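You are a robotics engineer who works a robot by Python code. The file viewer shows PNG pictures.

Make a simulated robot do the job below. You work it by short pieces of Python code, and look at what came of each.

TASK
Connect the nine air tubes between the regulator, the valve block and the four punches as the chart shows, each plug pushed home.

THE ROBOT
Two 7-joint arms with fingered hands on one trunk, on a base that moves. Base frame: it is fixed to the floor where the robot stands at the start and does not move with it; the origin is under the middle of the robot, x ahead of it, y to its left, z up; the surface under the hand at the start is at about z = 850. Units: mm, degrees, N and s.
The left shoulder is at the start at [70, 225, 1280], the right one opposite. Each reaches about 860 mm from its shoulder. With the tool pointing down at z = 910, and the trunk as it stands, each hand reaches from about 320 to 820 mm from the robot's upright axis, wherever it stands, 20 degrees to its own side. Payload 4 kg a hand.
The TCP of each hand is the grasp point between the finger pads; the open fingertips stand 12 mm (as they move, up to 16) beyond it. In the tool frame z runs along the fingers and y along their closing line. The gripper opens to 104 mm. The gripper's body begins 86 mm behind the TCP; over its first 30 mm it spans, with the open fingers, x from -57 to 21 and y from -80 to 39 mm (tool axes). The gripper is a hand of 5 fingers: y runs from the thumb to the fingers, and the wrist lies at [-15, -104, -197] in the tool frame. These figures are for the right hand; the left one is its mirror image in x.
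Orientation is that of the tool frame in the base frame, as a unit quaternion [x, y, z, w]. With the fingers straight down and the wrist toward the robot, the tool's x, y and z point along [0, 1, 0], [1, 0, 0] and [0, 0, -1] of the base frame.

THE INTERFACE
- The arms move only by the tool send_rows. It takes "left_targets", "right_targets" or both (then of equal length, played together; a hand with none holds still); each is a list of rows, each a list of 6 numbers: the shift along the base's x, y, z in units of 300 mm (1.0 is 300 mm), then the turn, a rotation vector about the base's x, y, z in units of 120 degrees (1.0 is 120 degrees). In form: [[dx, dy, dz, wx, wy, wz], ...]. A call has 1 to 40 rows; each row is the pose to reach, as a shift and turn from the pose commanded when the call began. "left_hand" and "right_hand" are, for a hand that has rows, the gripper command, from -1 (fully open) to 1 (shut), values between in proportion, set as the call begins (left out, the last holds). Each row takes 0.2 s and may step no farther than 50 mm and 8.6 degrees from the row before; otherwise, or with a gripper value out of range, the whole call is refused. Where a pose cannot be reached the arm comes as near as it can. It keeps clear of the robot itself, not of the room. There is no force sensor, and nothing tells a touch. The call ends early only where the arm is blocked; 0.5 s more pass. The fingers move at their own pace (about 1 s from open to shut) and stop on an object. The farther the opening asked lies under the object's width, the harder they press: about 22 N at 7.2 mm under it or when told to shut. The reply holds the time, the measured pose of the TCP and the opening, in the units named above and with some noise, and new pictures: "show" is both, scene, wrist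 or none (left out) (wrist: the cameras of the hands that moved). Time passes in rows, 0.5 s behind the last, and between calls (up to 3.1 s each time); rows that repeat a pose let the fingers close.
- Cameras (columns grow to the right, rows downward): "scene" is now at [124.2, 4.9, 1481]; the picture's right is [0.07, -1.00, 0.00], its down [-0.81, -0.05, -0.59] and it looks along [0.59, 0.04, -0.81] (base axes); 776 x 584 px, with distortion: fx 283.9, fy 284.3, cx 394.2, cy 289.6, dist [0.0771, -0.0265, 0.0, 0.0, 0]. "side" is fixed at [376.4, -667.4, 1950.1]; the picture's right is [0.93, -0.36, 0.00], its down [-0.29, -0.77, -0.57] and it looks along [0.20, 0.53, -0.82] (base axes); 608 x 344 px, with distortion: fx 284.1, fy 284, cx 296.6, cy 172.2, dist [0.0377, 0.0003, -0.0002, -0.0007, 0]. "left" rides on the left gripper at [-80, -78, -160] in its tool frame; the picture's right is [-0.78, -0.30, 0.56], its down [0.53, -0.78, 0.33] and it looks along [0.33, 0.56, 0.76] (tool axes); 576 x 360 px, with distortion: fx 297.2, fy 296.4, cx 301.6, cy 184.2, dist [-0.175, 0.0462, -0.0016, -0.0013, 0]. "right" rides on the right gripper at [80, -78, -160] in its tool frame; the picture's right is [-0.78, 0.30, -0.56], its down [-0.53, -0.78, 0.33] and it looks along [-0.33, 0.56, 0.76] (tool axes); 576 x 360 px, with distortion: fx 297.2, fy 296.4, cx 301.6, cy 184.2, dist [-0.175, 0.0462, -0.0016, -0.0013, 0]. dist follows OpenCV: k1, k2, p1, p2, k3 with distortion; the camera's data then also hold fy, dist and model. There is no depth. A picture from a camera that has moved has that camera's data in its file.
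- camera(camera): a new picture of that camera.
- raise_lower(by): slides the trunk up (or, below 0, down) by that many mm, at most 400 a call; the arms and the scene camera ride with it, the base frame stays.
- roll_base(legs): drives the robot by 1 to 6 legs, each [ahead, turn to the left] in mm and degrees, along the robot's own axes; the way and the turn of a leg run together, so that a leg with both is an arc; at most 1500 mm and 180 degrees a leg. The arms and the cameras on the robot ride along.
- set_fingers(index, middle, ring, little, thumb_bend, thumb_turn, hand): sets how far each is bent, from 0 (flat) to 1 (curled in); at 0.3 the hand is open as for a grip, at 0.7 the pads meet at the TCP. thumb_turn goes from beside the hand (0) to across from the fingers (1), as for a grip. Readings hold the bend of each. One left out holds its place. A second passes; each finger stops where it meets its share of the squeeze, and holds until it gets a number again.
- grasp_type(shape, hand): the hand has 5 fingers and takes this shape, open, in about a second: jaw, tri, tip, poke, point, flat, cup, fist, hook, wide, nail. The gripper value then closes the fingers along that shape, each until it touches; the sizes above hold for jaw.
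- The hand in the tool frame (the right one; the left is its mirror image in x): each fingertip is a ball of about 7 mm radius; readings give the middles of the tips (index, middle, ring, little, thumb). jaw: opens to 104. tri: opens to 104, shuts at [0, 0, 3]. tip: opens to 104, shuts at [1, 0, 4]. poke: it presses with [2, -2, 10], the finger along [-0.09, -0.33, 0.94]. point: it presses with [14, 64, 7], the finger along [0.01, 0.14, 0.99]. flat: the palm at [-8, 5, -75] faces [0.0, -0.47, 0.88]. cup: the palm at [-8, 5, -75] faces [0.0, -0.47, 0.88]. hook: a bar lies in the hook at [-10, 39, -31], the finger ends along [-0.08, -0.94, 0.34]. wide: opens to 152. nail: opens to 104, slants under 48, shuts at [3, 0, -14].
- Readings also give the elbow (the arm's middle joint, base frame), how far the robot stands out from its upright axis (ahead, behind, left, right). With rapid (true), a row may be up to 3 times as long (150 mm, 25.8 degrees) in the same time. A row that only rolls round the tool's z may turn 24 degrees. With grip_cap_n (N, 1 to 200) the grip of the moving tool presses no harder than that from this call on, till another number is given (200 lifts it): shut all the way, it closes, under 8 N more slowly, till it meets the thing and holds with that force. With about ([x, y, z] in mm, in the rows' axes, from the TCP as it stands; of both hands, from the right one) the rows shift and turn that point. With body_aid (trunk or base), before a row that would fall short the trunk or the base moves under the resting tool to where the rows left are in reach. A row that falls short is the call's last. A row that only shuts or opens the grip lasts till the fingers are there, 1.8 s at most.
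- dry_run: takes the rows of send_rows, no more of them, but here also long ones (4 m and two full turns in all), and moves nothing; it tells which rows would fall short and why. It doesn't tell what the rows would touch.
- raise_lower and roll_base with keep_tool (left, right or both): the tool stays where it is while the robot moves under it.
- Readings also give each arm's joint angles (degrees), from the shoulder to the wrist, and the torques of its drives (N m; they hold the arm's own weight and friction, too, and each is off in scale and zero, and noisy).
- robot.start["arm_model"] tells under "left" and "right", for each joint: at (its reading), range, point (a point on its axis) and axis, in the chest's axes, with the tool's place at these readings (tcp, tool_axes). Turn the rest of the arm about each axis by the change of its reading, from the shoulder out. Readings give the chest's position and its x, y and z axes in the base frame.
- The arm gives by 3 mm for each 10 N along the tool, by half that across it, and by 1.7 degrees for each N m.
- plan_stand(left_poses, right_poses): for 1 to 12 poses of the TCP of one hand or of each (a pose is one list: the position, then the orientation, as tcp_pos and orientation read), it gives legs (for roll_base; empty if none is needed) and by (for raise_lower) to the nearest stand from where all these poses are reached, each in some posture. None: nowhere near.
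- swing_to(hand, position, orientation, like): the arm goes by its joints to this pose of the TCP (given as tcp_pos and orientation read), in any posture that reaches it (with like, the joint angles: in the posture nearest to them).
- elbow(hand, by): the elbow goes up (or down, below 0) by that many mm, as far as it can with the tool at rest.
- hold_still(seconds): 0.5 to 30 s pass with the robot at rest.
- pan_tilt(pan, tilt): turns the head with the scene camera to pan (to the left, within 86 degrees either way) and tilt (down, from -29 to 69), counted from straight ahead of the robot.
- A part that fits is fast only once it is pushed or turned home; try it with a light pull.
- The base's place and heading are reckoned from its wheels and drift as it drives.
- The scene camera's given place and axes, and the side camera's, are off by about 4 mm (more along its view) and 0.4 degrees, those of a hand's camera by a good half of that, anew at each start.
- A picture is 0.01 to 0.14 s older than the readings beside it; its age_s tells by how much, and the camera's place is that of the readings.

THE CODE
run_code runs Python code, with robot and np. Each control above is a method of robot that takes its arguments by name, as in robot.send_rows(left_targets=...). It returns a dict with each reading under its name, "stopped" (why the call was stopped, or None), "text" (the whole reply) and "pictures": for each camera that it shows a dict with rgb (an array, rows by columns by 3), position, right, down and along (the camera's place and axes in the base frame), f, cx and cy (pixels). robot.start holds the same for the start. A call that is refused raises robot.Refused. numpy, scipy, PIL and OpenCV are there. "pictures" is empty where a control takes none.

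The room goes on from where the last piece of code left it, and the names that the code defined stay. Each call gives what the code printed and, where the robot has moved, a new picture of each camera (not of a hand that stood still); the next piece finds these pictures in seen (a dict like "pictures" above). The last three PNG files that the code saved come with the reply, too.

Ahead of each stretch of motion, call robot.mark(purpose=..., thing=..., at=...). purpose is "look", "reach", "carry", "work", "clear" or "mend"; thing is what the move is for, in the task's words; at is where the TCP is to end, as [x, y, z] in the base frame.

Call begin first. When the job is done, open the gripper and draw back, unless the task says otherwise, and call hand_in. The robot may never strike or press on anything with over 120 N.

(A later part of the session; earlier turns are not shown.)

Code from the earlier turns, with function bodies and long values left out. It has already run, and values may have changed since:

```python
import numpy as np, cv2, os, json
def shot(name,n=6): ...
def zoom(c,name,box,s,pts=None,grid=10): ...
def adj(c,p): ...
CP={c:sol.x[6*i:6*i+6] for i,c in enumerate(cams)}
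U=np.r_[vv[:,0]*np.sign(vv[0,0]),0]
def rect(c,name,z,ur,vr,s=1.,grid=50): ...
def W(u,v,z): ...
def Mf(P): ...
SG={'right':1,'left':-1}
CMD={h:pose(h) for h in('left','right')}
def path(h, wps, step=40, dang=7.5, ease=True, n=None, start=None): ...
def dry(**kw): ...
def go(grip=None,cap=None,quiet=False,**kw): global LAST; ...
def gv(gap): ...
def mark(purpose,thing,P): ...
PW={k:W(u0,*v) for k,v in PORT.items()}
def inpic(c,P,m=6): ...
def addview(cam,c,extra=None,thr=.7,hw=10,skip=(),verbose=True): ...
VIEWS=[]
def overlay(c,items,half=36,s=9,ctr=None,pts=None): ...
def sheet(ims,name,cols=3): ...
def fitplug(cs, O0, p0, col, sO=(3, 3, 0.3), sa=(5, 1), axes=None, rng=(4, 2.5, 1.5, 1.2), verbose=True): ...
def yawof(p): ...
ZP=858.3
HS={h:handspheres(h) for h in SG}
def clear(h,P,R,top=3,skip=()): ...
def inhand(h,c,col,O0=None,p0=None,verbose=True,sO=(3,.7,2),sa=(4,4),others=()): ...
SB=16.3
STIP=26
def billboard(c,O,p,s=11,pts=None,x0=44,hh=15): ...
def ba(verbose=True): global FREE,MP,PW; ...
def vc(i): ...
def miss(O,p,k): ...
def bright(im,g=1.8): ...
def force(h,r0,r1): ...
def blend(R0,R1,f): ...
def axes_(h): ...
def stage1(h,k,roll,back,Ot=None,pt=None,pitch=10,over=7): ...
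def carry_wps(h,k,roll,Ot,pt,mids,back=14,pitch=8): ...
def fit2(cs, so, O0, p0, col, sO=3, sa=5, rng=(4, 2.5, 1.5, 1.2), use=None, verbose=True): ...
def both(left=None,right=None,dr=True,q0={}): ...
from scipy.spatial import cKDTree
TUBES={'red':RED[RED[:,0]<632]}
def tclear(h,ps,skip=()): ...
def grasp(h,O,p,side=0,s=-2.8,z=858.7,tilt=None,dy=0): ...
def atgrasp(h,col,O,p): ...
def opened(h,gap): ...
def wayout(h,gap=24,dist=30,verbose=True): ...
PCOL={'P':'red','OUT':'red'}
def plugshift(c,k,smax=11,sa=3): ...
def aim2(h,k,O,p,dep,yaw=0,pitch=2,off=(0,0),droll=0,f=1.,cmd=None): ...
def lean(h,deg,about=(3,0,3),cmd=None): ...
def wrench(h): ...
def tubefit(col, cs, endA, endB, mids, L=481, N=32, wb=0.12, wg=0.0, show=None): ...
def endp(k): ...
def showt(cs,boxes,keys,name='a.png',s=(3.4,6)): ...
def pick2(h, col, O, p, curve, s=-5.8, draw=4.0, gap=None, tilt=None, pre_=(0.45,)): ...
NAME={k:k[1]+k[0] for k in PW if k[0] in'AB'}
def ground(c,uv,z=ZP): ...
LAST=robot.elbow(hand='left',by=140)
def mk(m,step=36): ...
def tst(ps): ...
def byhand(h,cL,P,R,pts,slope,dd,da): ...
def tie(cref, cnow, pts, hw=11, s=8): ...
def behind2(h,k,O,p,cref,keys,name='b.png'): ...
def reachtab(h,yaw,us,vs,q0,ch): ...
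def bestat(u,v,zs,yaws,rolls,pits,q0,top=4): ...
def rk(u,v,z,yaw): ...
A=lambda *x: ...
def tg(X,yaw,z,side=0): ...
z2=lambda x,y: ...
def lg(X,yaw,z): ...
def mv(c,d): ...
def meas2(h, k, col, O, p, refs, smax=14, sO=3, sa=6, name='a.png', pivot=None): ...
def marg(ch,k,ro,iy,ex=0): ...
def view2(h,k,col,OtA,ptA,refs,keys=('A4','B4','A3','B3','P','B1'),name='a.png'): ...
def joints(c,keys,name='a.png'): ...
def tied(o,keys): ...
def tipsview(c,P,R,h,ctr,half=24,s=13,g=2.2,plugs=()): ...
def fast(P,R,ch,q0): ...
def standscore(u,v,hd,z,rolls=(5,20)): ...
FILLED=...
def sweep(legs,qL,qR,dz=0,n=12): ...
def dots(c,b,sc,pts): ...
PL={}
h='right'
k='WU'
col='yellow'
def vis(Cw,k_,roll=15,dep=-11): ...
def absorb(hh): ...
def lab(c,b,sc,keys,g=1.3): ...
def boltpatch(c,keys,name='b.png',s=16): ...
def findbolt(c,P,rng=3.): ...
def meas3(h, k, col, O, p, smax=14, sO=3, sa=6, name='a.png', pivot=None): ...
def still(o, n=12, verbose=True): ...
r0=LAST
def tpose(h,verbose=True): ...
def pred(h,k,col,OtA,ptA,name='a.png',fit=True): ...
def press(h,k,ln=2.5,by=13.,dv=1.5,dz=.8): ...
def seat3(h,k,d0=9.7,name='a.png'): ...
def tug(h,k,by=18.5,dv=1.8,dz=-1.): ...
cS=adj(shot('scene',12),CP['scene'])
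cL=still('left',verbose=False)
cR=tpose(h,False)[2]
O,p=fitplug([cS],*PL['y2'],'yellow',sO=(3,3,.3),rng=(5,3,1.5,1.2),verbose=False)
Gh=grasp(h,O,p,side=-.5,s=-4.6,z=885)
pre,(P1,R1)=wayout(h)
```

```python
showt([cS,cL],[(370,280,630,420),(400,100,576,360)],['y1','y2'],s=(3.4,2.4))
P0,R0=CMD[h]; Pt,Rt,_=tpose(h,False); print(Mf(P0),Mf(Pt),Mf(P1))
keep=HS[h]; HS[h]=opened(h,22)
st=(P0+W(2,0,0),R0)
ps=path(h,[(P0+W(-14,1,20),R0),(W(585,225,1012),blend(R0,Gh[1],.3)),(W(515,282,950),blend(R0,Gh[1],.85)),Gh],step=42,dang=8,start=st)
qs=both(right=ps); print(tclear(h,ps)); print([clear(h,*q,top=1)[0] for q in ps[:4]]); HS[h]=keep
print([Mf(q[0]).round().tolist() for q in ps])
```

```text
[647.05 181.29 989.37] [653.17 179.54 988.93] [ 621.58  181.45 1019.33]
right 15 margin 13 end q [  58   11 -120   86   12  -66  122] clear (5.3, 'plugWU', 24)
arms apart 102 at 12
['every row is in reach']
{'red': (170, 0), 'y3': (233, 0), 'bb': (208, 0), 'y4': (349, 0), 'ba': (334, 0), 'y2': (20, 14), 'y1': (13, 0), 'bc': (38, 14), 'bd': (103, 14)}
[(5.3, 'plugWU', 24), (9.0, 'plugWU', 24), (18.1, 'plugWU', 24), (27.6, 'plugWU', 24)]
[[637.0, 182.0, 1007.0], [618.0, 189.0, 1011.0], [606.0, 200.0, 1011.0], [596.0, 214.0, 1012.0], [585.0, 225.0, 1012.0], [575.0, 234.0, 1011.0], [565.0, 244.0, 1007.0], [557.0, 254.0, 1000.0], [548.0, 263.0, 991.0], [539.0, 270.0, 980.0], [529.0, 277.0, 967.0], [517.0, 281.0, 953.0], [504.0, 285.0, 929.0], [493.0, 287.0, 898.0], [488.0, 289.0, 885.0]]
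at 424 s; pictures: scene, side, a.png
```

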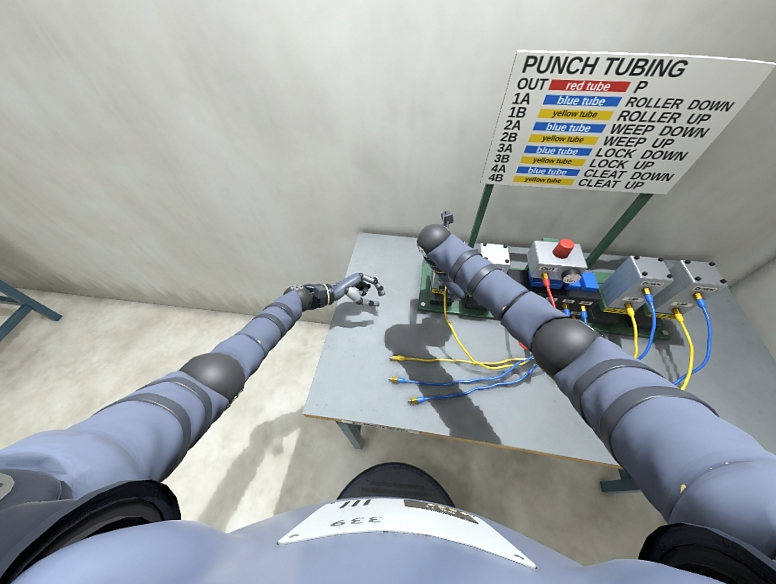

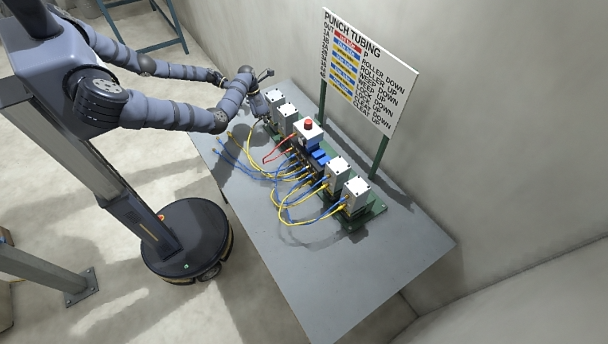

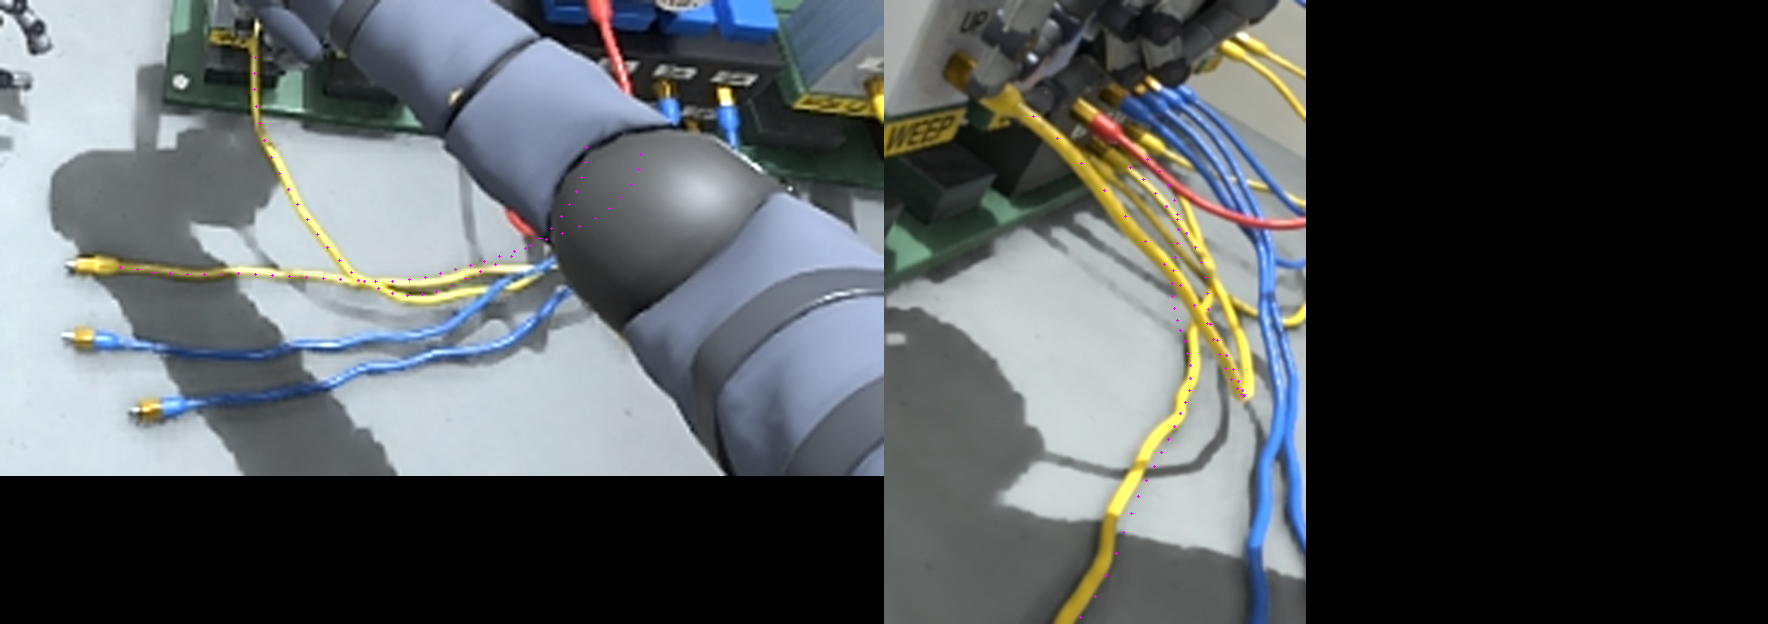

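```python
mark('clear','yellow tube: WEEP UP',ps[1][0]); go(right=[(P0+W(3,0,0),R0),(P0+W(2,0,1),R0)],grip=gv(21),quiet=True)
ps=path(h,[(P0+W(-12,0,20),R0),(W(585,225,1012),blend(R0,Gh[1],.3)),(W(515,282,950),blend(R0,Gh[1],.85)),Gh],step=42,dang=8)
mark('reach','yellow tube: LOCK UP',grasp(h,O,p,side=-7,s=-4.6,z=861.2)[0]); go(right=ps)
k='LU'; O,p=atgrasp(h,col,O,p)
cL=still('left'); Oh=PW['WU']-SB*U; sheet([bright(overlay(cL,[(Oh,U)],half=30,s=10,pts=[PW['WU']]),1.2),bright(overlay(cL,[],half=30,s=10,ctr=Oh),1.2)],'b.png',2)
```

```text
right: uvz [488.14 288.93 884.2 ] err [-0.03  0.39 -0.8 ] rot [0.1  0.1  0.29] gap 21.5 q [42, 16, -97, 86, 2, -67, 103] chest z 1435.7
plug [490.6  293.36 858.14] yaw 94.4 in hand [ 4.8   2.65 27.64] [-4.3  -0.44] tips z [np.float64(882.9), np.float64(881.0), np.float64(882.0)]
still [[-0.41, -0.21, 1.0], [-1.04, 0.19, 0.95], [-0.32, -0.26, 1.0]]
at 429 s; pictures: scene, right, side, a.png, b.png
```

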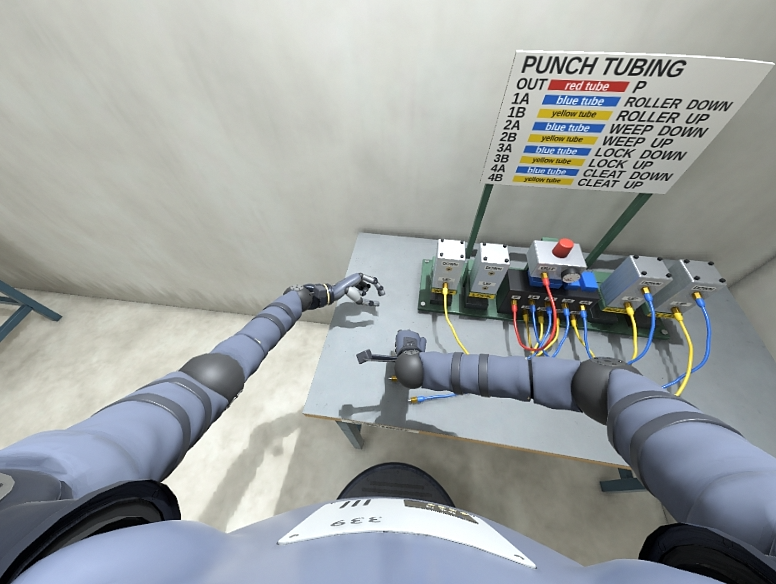

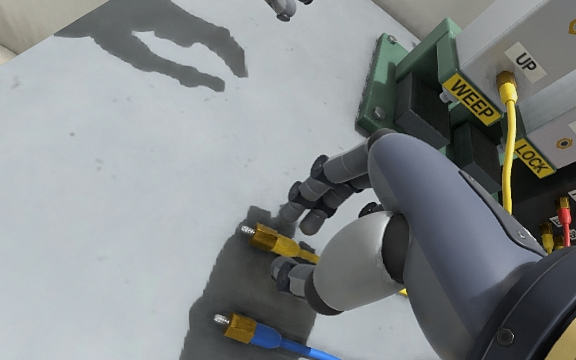

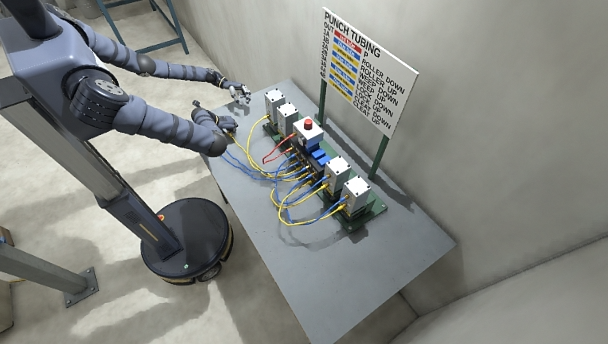

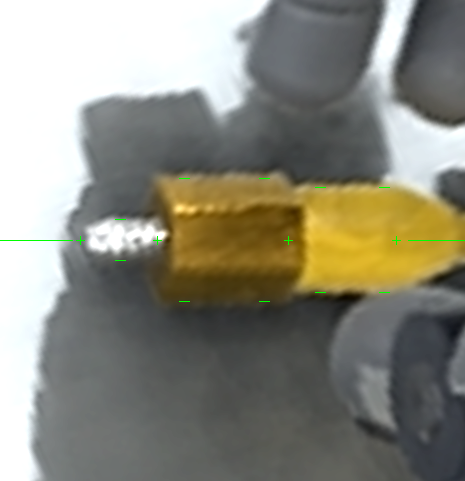

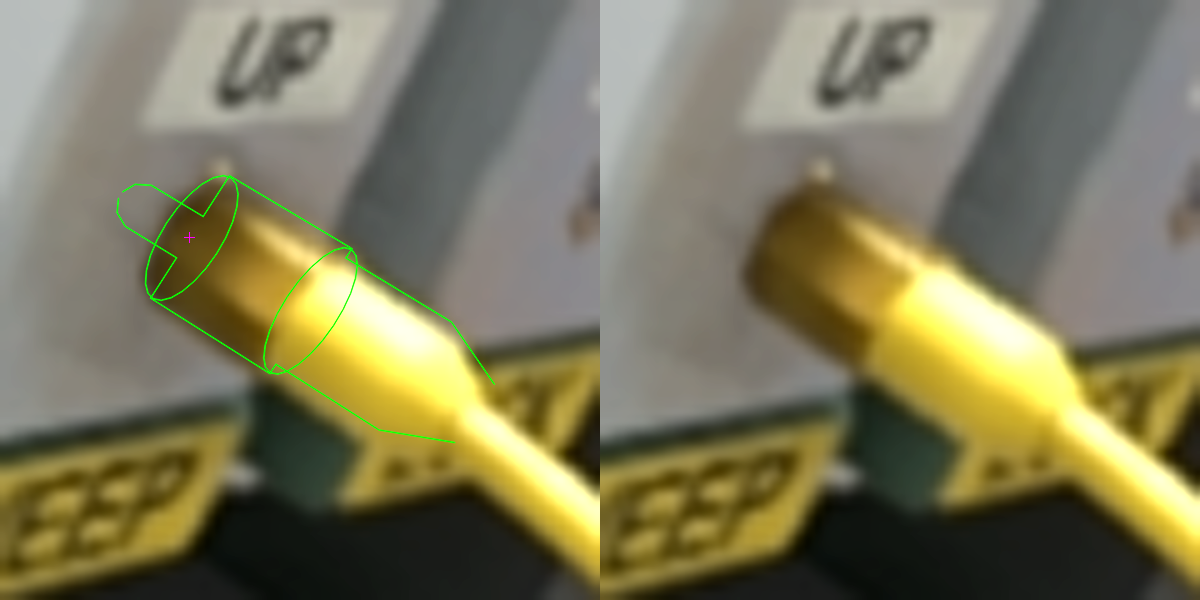

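```python
iR=addview('right',shot('right',10),hw=6); cRr=adj(VIEWS[iR]['c'],CP['right']); ba(False); cR=vc(iR); VIEWS.pop(iR)
for nm,c in(('L',cL),('R',cR)):
    for k_ in('WU','P','OUT'):
        if inpic(c,PW[k_]):
            d,O_,p_=plugshift(c,k_); print(nm,k_,Mf(d).round(1),round(yawof(p_),1),np.degrees(np.arcsin(p_[2])).round(1))
sheet([billboard(c,PW[k_]-U*SB,U,pts=[PW[k_]],x0=30,s=9,hh=15) for c,k_ in((cL,'WU'),(cL,'P'),(cL,'OUT'),(cR,'WU'),(cR,'P'))],'b.png',3)
```

```text
right 1 {'LU': [-0.8, -0.1]}
L WU [-0.4 -0.3  0.3] -2.3 5.7
L P [-1.3 -0.4  0.6] -0.4 2.5
L OUT [-1.2 -0.3  1.1] 0.5 -0.2
R WU [-0.6 -1.  -0.1] -3.0 1.0
R P [-0.3 -0.1 -0.3] -1.4 2.1
at 429 s; pictures: b.png
```

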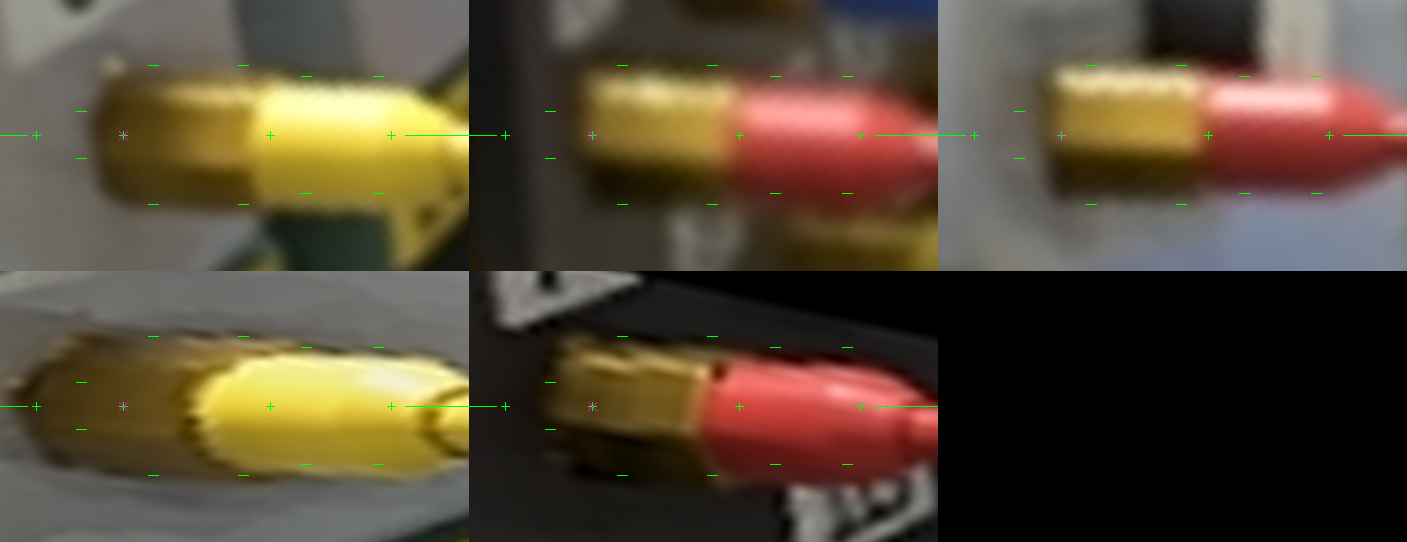

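```python
O=O-.6*p
G2,Ot,pt=pick2(h,col,O,p,[(-.5,869),(-4,864.5),(-7,861.2)],s=-4.6,draw=3.5,gap=20)
```

```text
right: uvz [484.28 287.25 862.5 ] err [0.31 0.26 1.3 ] rot [-0.   -0.04  0.28] gap 20.2 q [41, 16, -98, 83, 0, -61, 102] chest z 1435.8
right: uvz [480.09 288.25 861.4 ] err [-0.38  1.53  0.26] rot [ 0.23 -0.14  0.27] gap 9.8 q [41, 16, -98, 83, 0, -61, 102] chest z 1435.7
[0.67, 0.68, 0.96, 0.97, 0.65, 1.0] [[9.9, 10.0, 6.1], [-9.3, 10.9, 2.9], [-25.7, -7.0, -57.3], [-36.7, -8.3, -62.9], [-0.7, -12.6, 1.9]]
plug [478.04 292.62 859.38] yaw 100.1 pitch -0.2 x [ 1.21 -2.39  0.16 -5.45  0.09 -1.07] sd [0.23 0.24 0.49 0.7  0.95] n [28] cost 39.5
right in hand (p,y,d): joint [ 4.81 -2.39  3.66] dir deg [-5.42  0.09] | index [10.48 10.    5.03] middle [-8.95 10.9   3.86] thumb [ -0.5  -12.6    1.96]
at 431 s; pictures: scene, right, side, a.png
```

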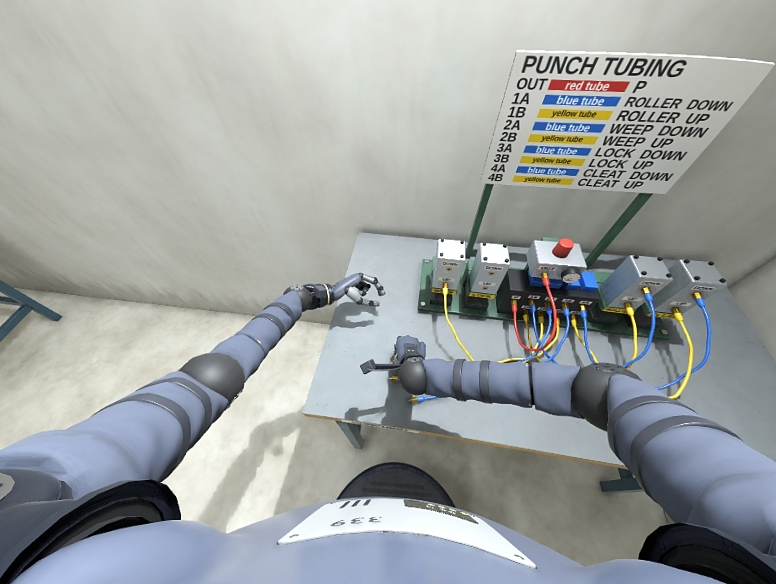

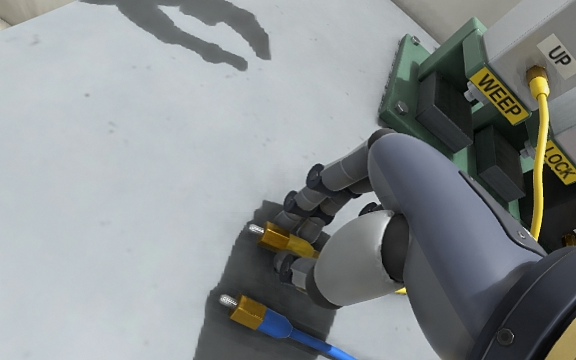

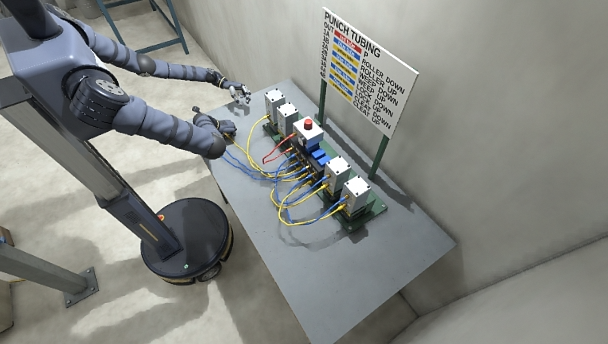

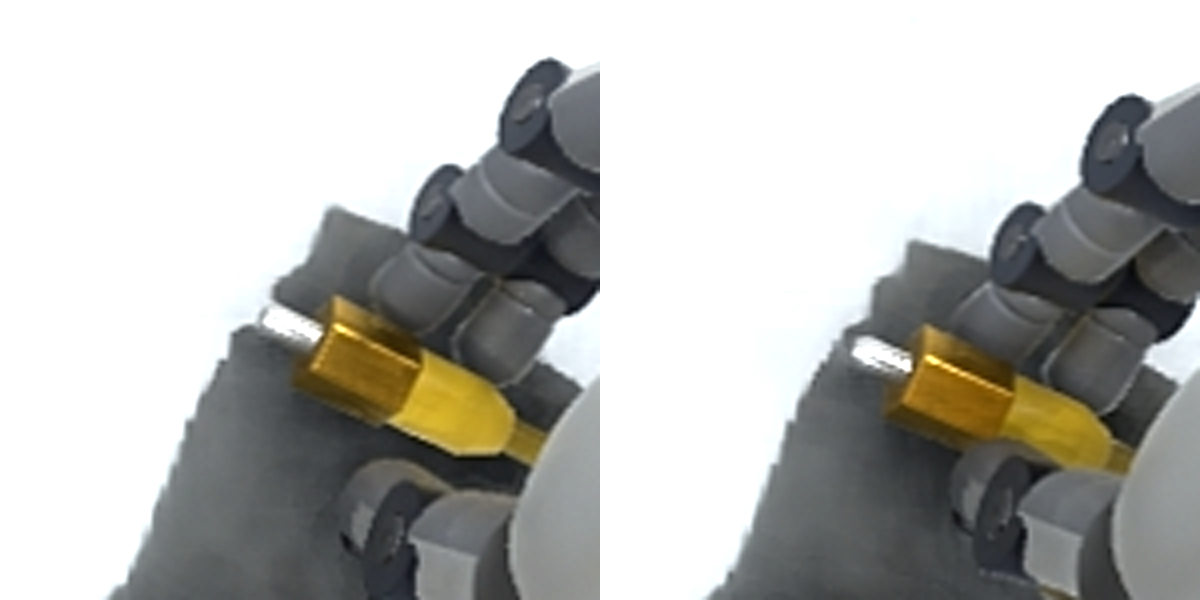

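```python
P0,R0=CMD[h]
lift=[(P0+W(-1,-.5,5),R0),(P0+W(-1,-2,14),R0)]
for roll in(15,10,5):
    wp=carry_wps(h,k,roll,Ot,pt,[(480,272,895,88,0,2),(492,205,945,62,roll*.3,6),(535,128,985,32,roll*.7,6),(596,82,988,6,roll,4)],back=17,pitch=3)
    ps=lift+path(h,wp,step=32,dang=7.5,start=lift[-1])
    qs=both(right=ps,dr=False); print(tclear(h,ps[2:],skip=('y2',))); 
    G=stage1(h,k,roll,-12.5,Ot,pt,2.5); print(clear(h,*G,top=4),tclear(h,[G],skip=('y2',)))
T1=cKDTree(TUBES['y1']); print([round(T1.query([Mf(P+R@(Ot+s*pt)) for s in(-21,0,26)])[0].min()) for P,R in ps])
```

```text
right 17 margin 17 end q [ 51  27 -69  75  39 -96 147] clear (33.1, 'L', 33)
arms apart 115 at 1
{'red': (60, 14), 'y3': (133, 14), 'bb': (101, 14), 'y4': (238, 14), 'ba': (222, 14), 'y1': (24, 7), 'bc': (32, 0), 'bd': (93, 0)}
[(2.9, 'L', 33), (30.3, 'block', 20), (36.1, 'Ldie', 24), (43.9, 'reg', 16)] {'red': (58, 0), 'y3': (133, 0), 'bb': (100, 0), 'y4': (240, 0), 'ba': (222, 0), 'y1': (86, 0), 'bc': (138, 0), 'bd': (180, 0)}
right 17 margin 16 end q [ 58  26 -81  73  44 -96 152] clear (33.0, 'L', 33)
arms apart 115 at 1
{'red': (66, 14), 'y3': (135, 14), 'bb': (105, 14), 'y4': (242, 14), 'ba': (226, 14), 'y1': (24, 7), 'bc': (32, 0), 'bd': (93, 0)}
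[(2.8, 'L', 33), (34.5, 'block', 20), (37.1, 'W', 10), (37.2, 'Ldie', 24)] {'red': (64, 0), 'y3': (135, 0), 'bb': (104, 0), 'y4': (244, 0), 'ba': (225, 0), 'y1': (84, 0), 'bc': (142, 0), 'bd': (183, 0)}
right 17 margin 15 end q [ 61  23 -87  71  45 -98 155] clear (33.0, 'L', 33)
arms apart 115 at 1
{'red': (72, 14), 'y3': (138, 14), 'bb': (109, 14), 'y4': (246, 14), 'ba': (230, 14), 'y1': (25, 7), 'bc': (32, 0), 'bd': (93, 0)}
[(2.8, 'L', 33), (29.0, 'W', 10), (37.0, 'block', 22), (38.4, 'Ldie', 24)] {'red': (71, 0), 'y3': (138, 0), 'bb': (109, 0), 'y4': (248, 0), 'ba': (229, 0), 'y1': (81, 0), 'bc': (146, 0), 'bd': (187, 0)}
[158, 153, 145, 130, 113, 94, 76, 61, 49, 33, 32, 43, 62, 74, 87, 102, 108]
at 431 s; pictures: none, as the robot has not moved
```

```python
c=shot(h,8); Ot,pt,O,p=inhand(h,c,col,np.array([4.8,-3.5,3.6])@axes_(h),pt,sO=(3,3,.5),sa=(8,1)); cc=adj(c,CP[h])
sheet([bright(overlay(cc,[(O,p)],half=55,s=7),1.5),bright(overlay(cc,[],half=55,s=7,ctr=O),1.5)],'a.png',2); print(c['r'].keys())
```

```text
plug [476.58 292.66 859.52] yaw 100.2 pitch 0.3 x [ 0.17 -0.34 -0.11 -0.12 -0.48  0.08] sd [0.19 0.22 0.49 0.66 0.89] n [29] cost 12.1
right in hand (p,y,d): joint [ 4.97 -3.84  3.49] dir deg [-5.55 -0.39] | index [10.48 10.    5.03] middle [-8.95 10.9   3.86] thumb [ -0.5  -12.6    1.96]
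dict_keys(['stopped', 'text', 'taken'])
at 431 s; pictures: a.png
```

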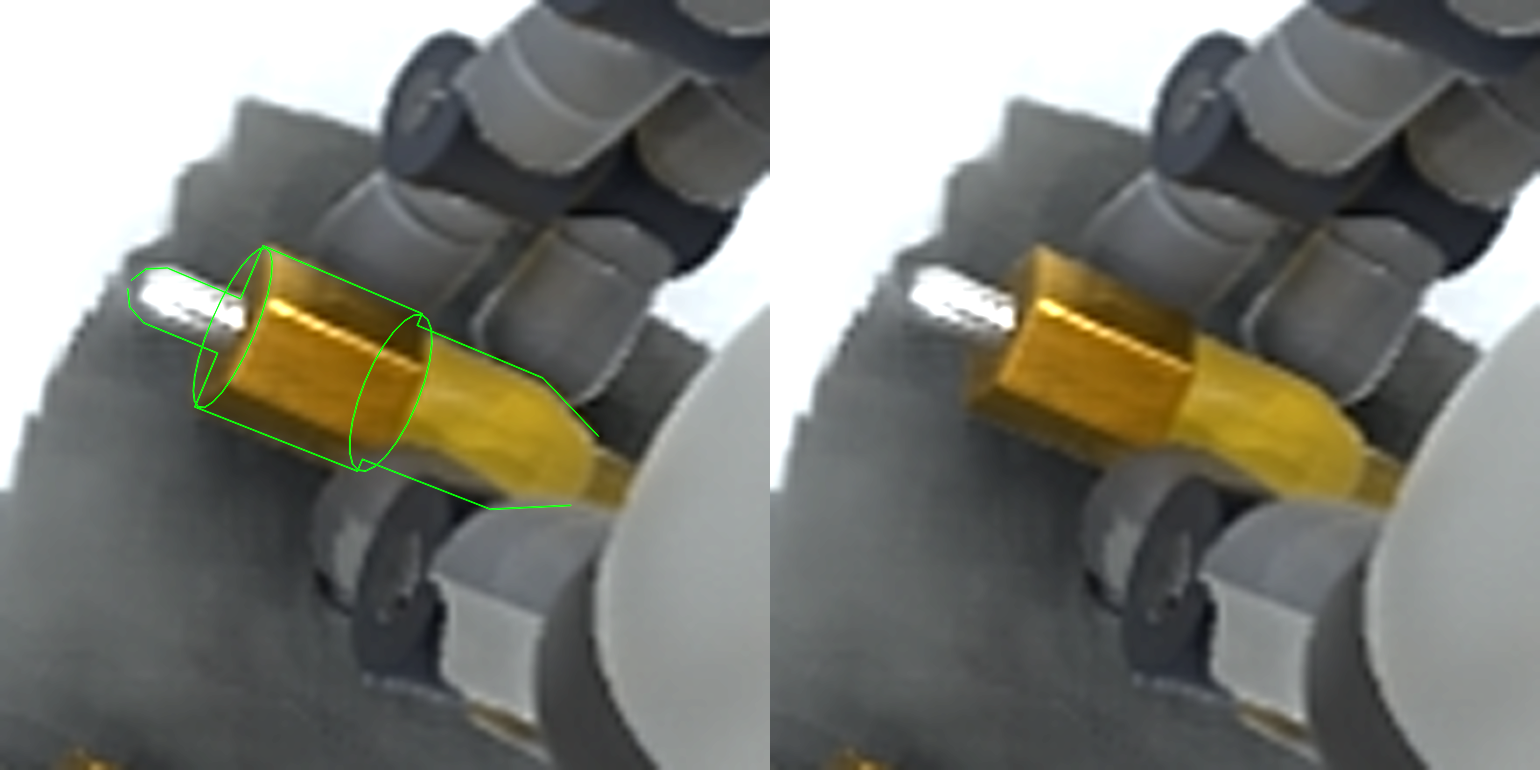

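```python
roll=15
wp=carry_wps(h,k,roll,Ot,pt,[(480,272,895,88,0,2),(492,205,945,62,roll*.3,6),(535,128,985,32,roll*.7,6),(596,82,988,6,roll,4)],back=18,pitch=3)
ps=lift+path(h,wp,step=32,dang=7.5,start=lift[-1]); print([l[:200] for l in dry(right=ps).split('\n') if 'fingertips' not in l])
mark('carry','yellow tube: LOCK UP',ps[-1][0]); go(right=ps); r0=LAST
Ot,pt,O,p=inhand(h,shot(h,5),col,Ot,pt)
O,p=meas3(h,k,col,O,p,smax=26)
```

```text
['every row is in reach']
right: uvz [624.58  67.71 987.6 ] err [-1.31 -0.18  2.04] rot [0.31 0.08 0.23] gap 3.3 q [44, 25, -57, 76, 30, -100, 140] chest z 1437.0
plug [628.96  70.85 984.19] yaw 3.1 pitch 2.8 x [-0.35 -0.55  1.58 -2.83  0.9   0.08] sd [0.36 0.5  1.21 0.95 2.07] n [29] cost 23.2
right in hand (p,y,d): joint [ 4.62 -4.39  5.07] dir deg [-8.33  0.51] | index [7.98 9.1  4.19] middle [-8.5   9.6   5.22] thumb [ -0.99 -12.7    3.02]
still [[0.49, -0.34, 0.97], [-0.75, 0.23, 0.94], [0.19, -0.32, 1.0]]
tip-port [-19.3   0.3  -0.9] miss [1.1 0.7] yaw 2.3 pitch 4.7 
 in hand [ 4.9 -4.6  5. ] [-10.   -2.5   5.4] true-cmd [-1.3 -2.   0.5] cam [ 0.8  0.2 -1.8] 2 F [0. 0. 0.] [[8.0, 9.1, 4.2], [-8.5, 9.6, 5.2], [-1.0, -12.7, 3.0]]
at 435 s; pictures: scene, right, side, a.png
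```

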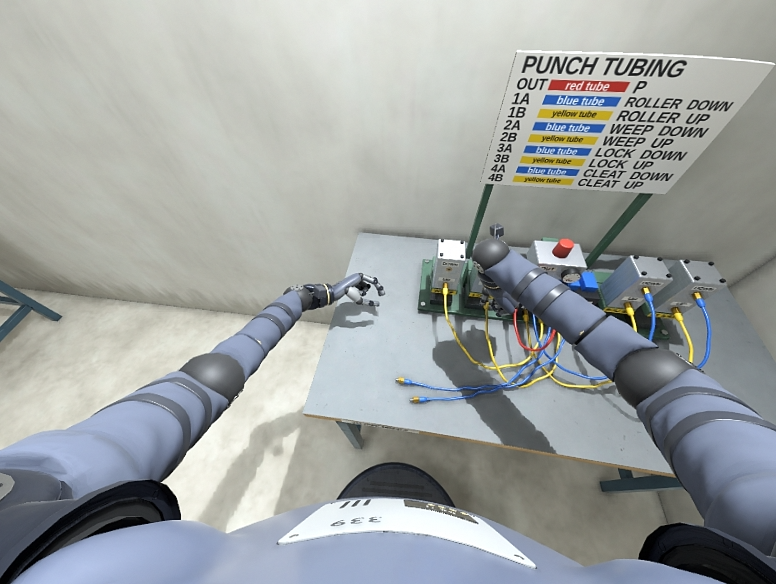

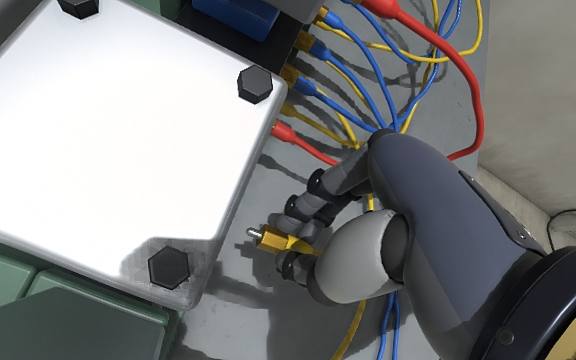

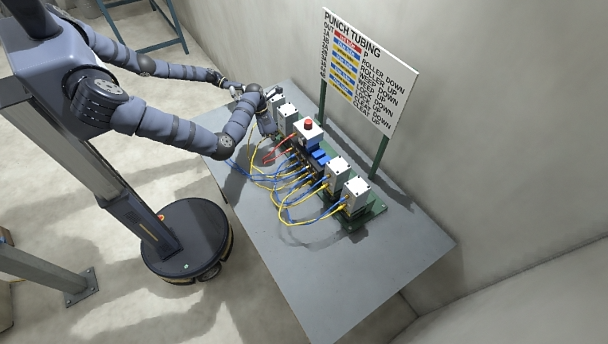

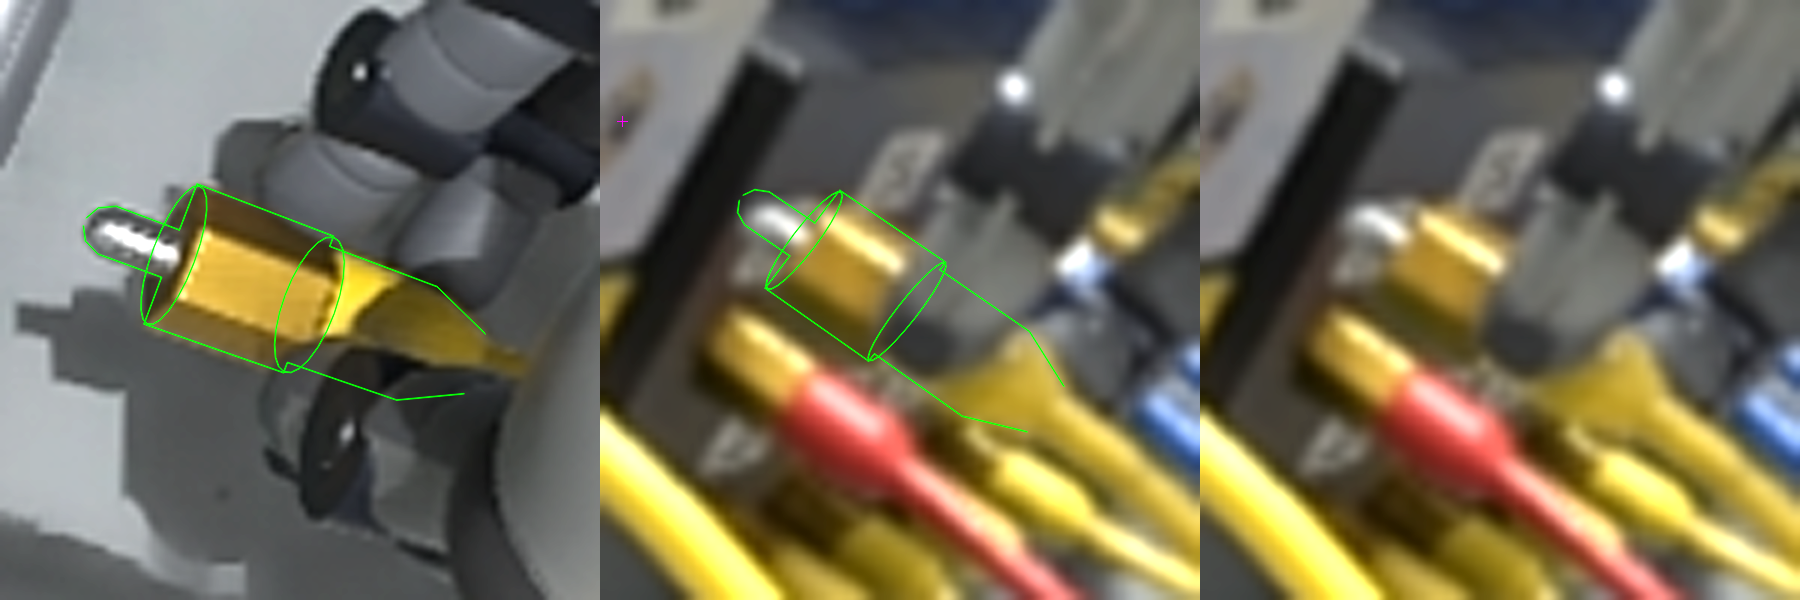

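```python
Pt,Rt,_=tpose(h); OtA=Rt.T@(O-Pt); ptA=Rt.T@p
a1=aim2(h,k,O,p,-10,pitch=1.5,f=.8); a2=aim2(h,k,O,p,-2.5,pitch=1.5,off=(.3,.1)); print(clear(h,*a2))
mark('carry','yellow tube: LOCK UP',a2[0]); go(right=[a1,a2]); r0=LAST
O,p,O2,p2=pred(h,k,col,OtA,ptA)
```

```text
bolts ['lFL', 'lFR'] before [[-3.4, -1.4], [-4.2, 2.6]] shift [ 0.81  0.19 -1.82] [-0.02 -0.01  0.02]
[(11.9, 'L', 33), (38.5, 'block', 20), (45.5, 'Ldie', 24)]
right: uvz [641.54  68.99 987.9 ] err [-1.09 -0.12 -0.29] rot [-0.14 -0.59  0.38] gap 3.3 q [48, 21, -56, 68, 30, -101, 138] chest z 1436.5
rigid: tip [-1.8 -0.4 -0.5] yaw 0.2 pitch 2.1 true-cmd [-0.7 -2.7 -0.3] [-0.1 -0.5  0.3] F [0. 0. 0.] [[9.3, 8.9, 4.1], [-6.9, 8.1, 3.7], [-1.8, -13.3, 3.3]]
left fit: tip [-0.9 -0.4  2.1] pitch 5.5 in hand [ 5.9 -5.   3.9]
at 435 s; pictures: scene, right, side, a.png
```

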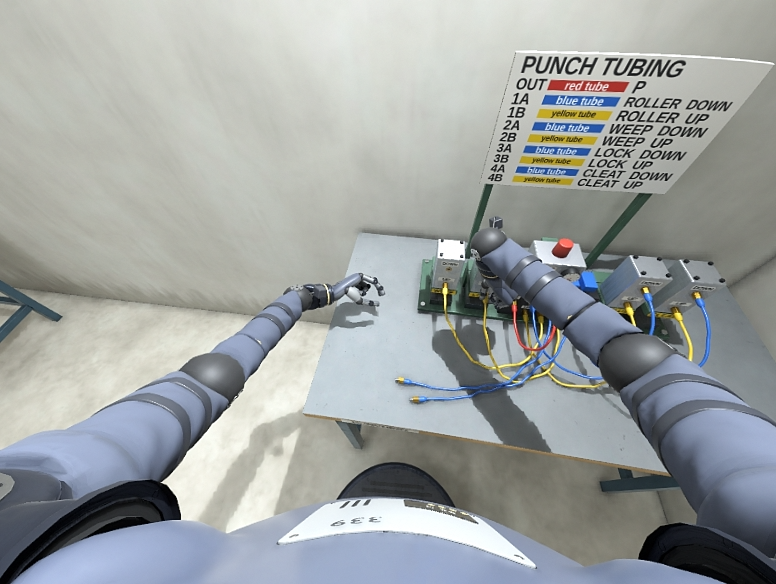

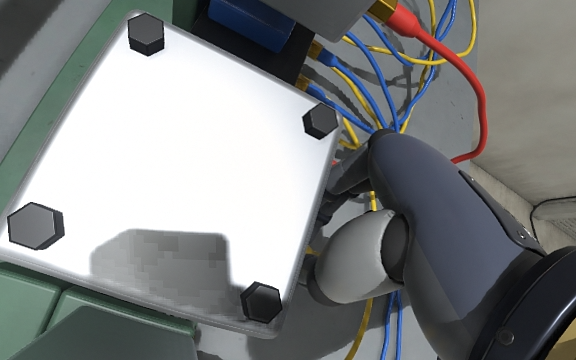

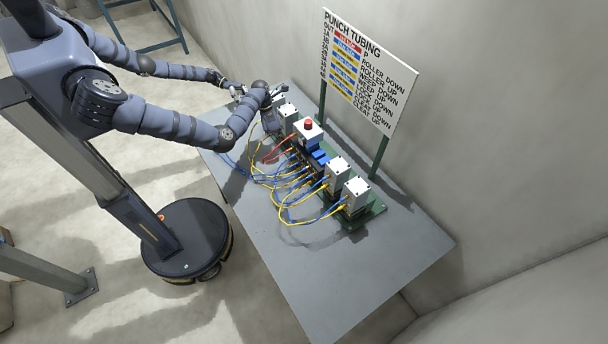

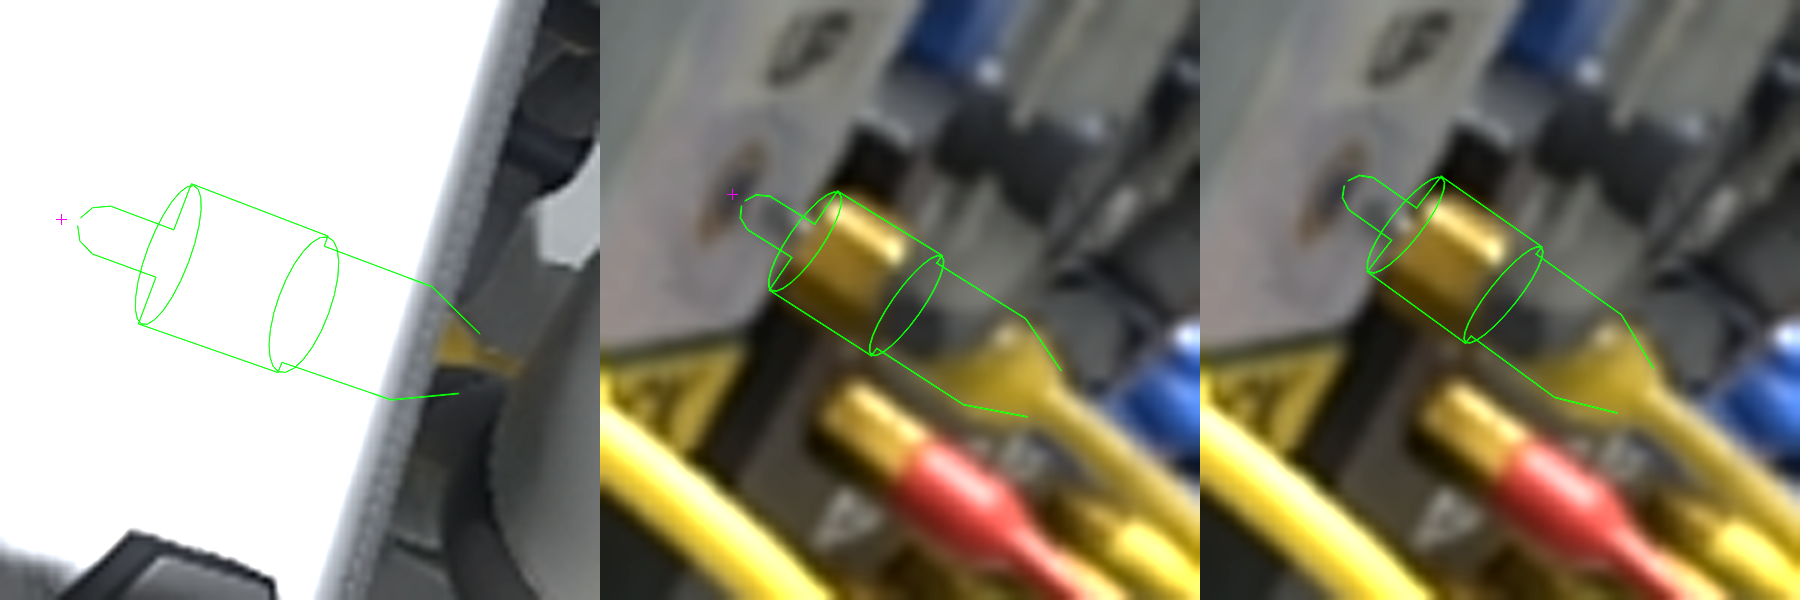

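```python
P0,R0=CMD[h]; ps=[(P0+W(2.2,.4,.3),R0),(P0+W(5.2,.5,.4),R0),(P0+W(8.2,.8,.6),R0),(P0+W(10.8,1,.8),R0)]
mark('work','yellow tube: LOCK UP',ps[-1][0]); go(right=ps)
O,p,O2,p2=pred(h,k,col,OtA,ptA); wrench(h)
```

```text
right: uvz [653.57  69.4  988.5 ] err [ 0.14 -0.71 -0.49] rot [-0.26 -0.57  0.38] gap 0.0 q [49, 20, -56, 64, 30, -100, 137] chest z 1436.5
rigid: tip [9.7 0.4 0.4] yaw 0.2 pitch 2.1 true-cmd [ 0.  -2.9 -0.4] [-0.1 -0.6  0.3] F [-0.1  1.2 -0.2] [[9.9, -2.0, 1.3], [-10.1, -6.6, -0.4], [-0.2, 10.9, -3.5]]
left fit: tip [9.7 0.4 0.4] pitch 2.1 in hand [ 4.9 -4.6  4.9]
dt [-0.17 -0.79 -0.57  0.46  0.02  0.07  0.01] per N at tcp [ 0.43 -0.16  0.15  0.12 -0.08  0.21  0.02] ratio [-0.  5. -4.  4. -0.  0.  0.] F [-1.  2. -0.] M [-0.4 -0.2  0.1]
at 437 s; pictures: scene, right, side, a.png
```

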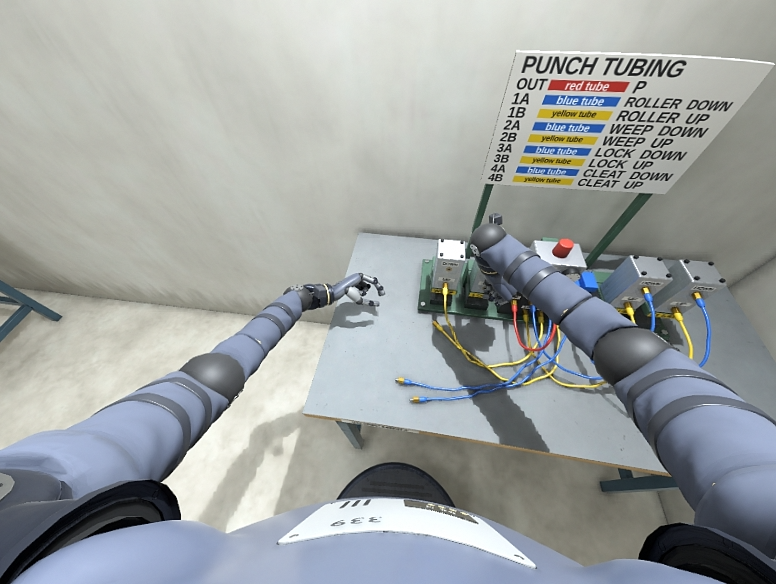

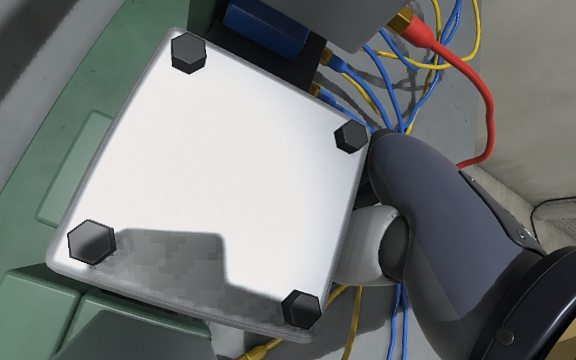

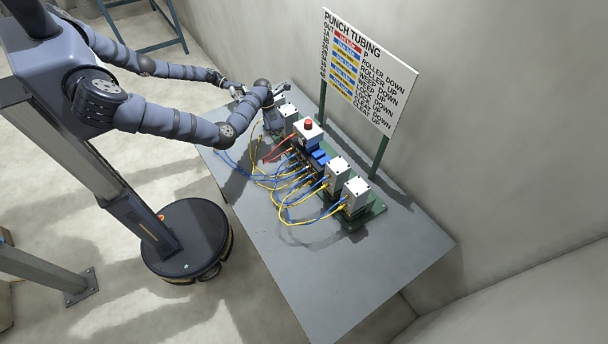

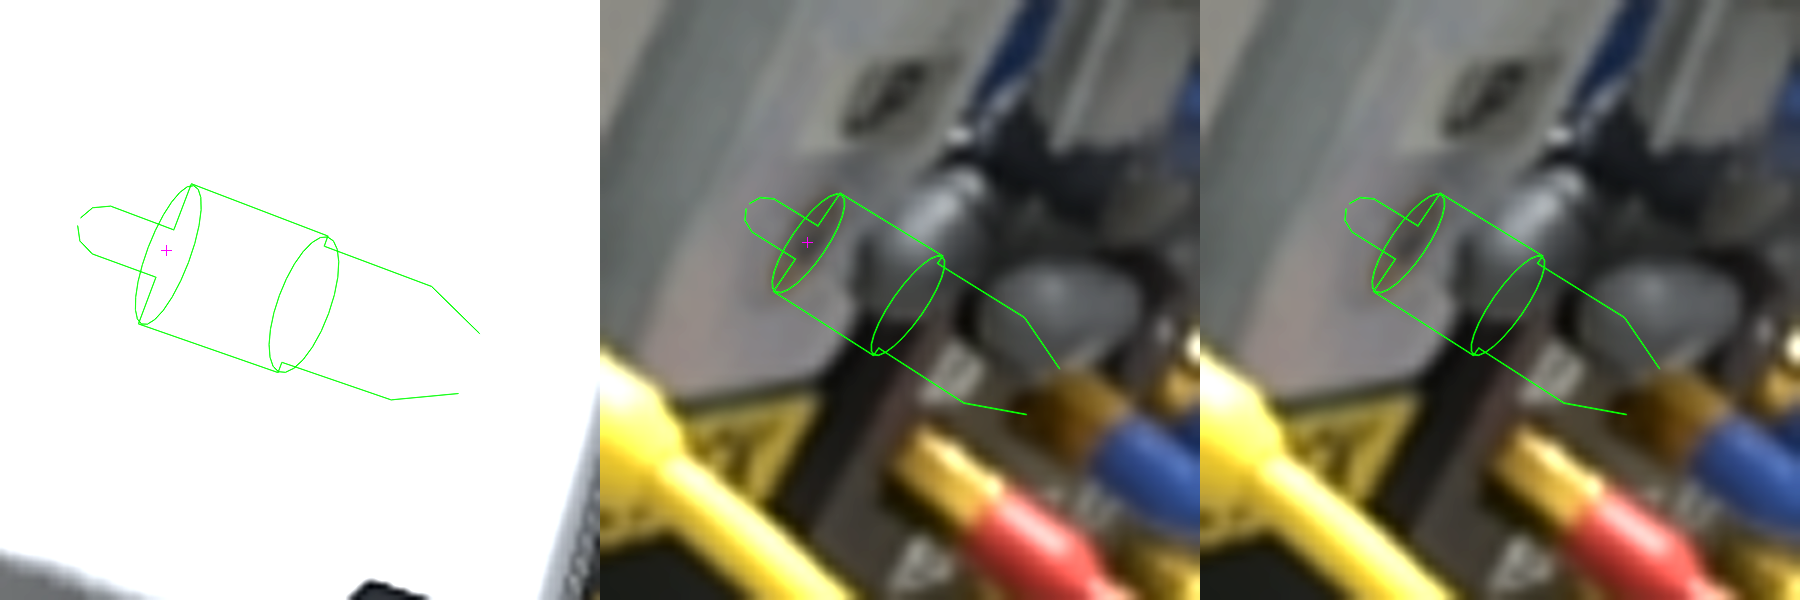

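```python
cS=adj(shot('scene',16),CP['scene']); cL=still('left',verbose=False); cR=tpose(h,False)[2]; cD=adj(shot('side',12),CP['side'])
sheet([bright(rect(cS,None,ZP,(330,690),(-200,330),3.2,50),1.2)],'a.png',1)
sheet([bright(zoom(cL,None,(330,90,576,360),3.5,grid=0),1.2),bright(zoom(cR,None,(220,200,440,360),4,grid=0),1.5)],'b.png',2)
```

```text
at 437 s; pictures: a.png, b.png
```

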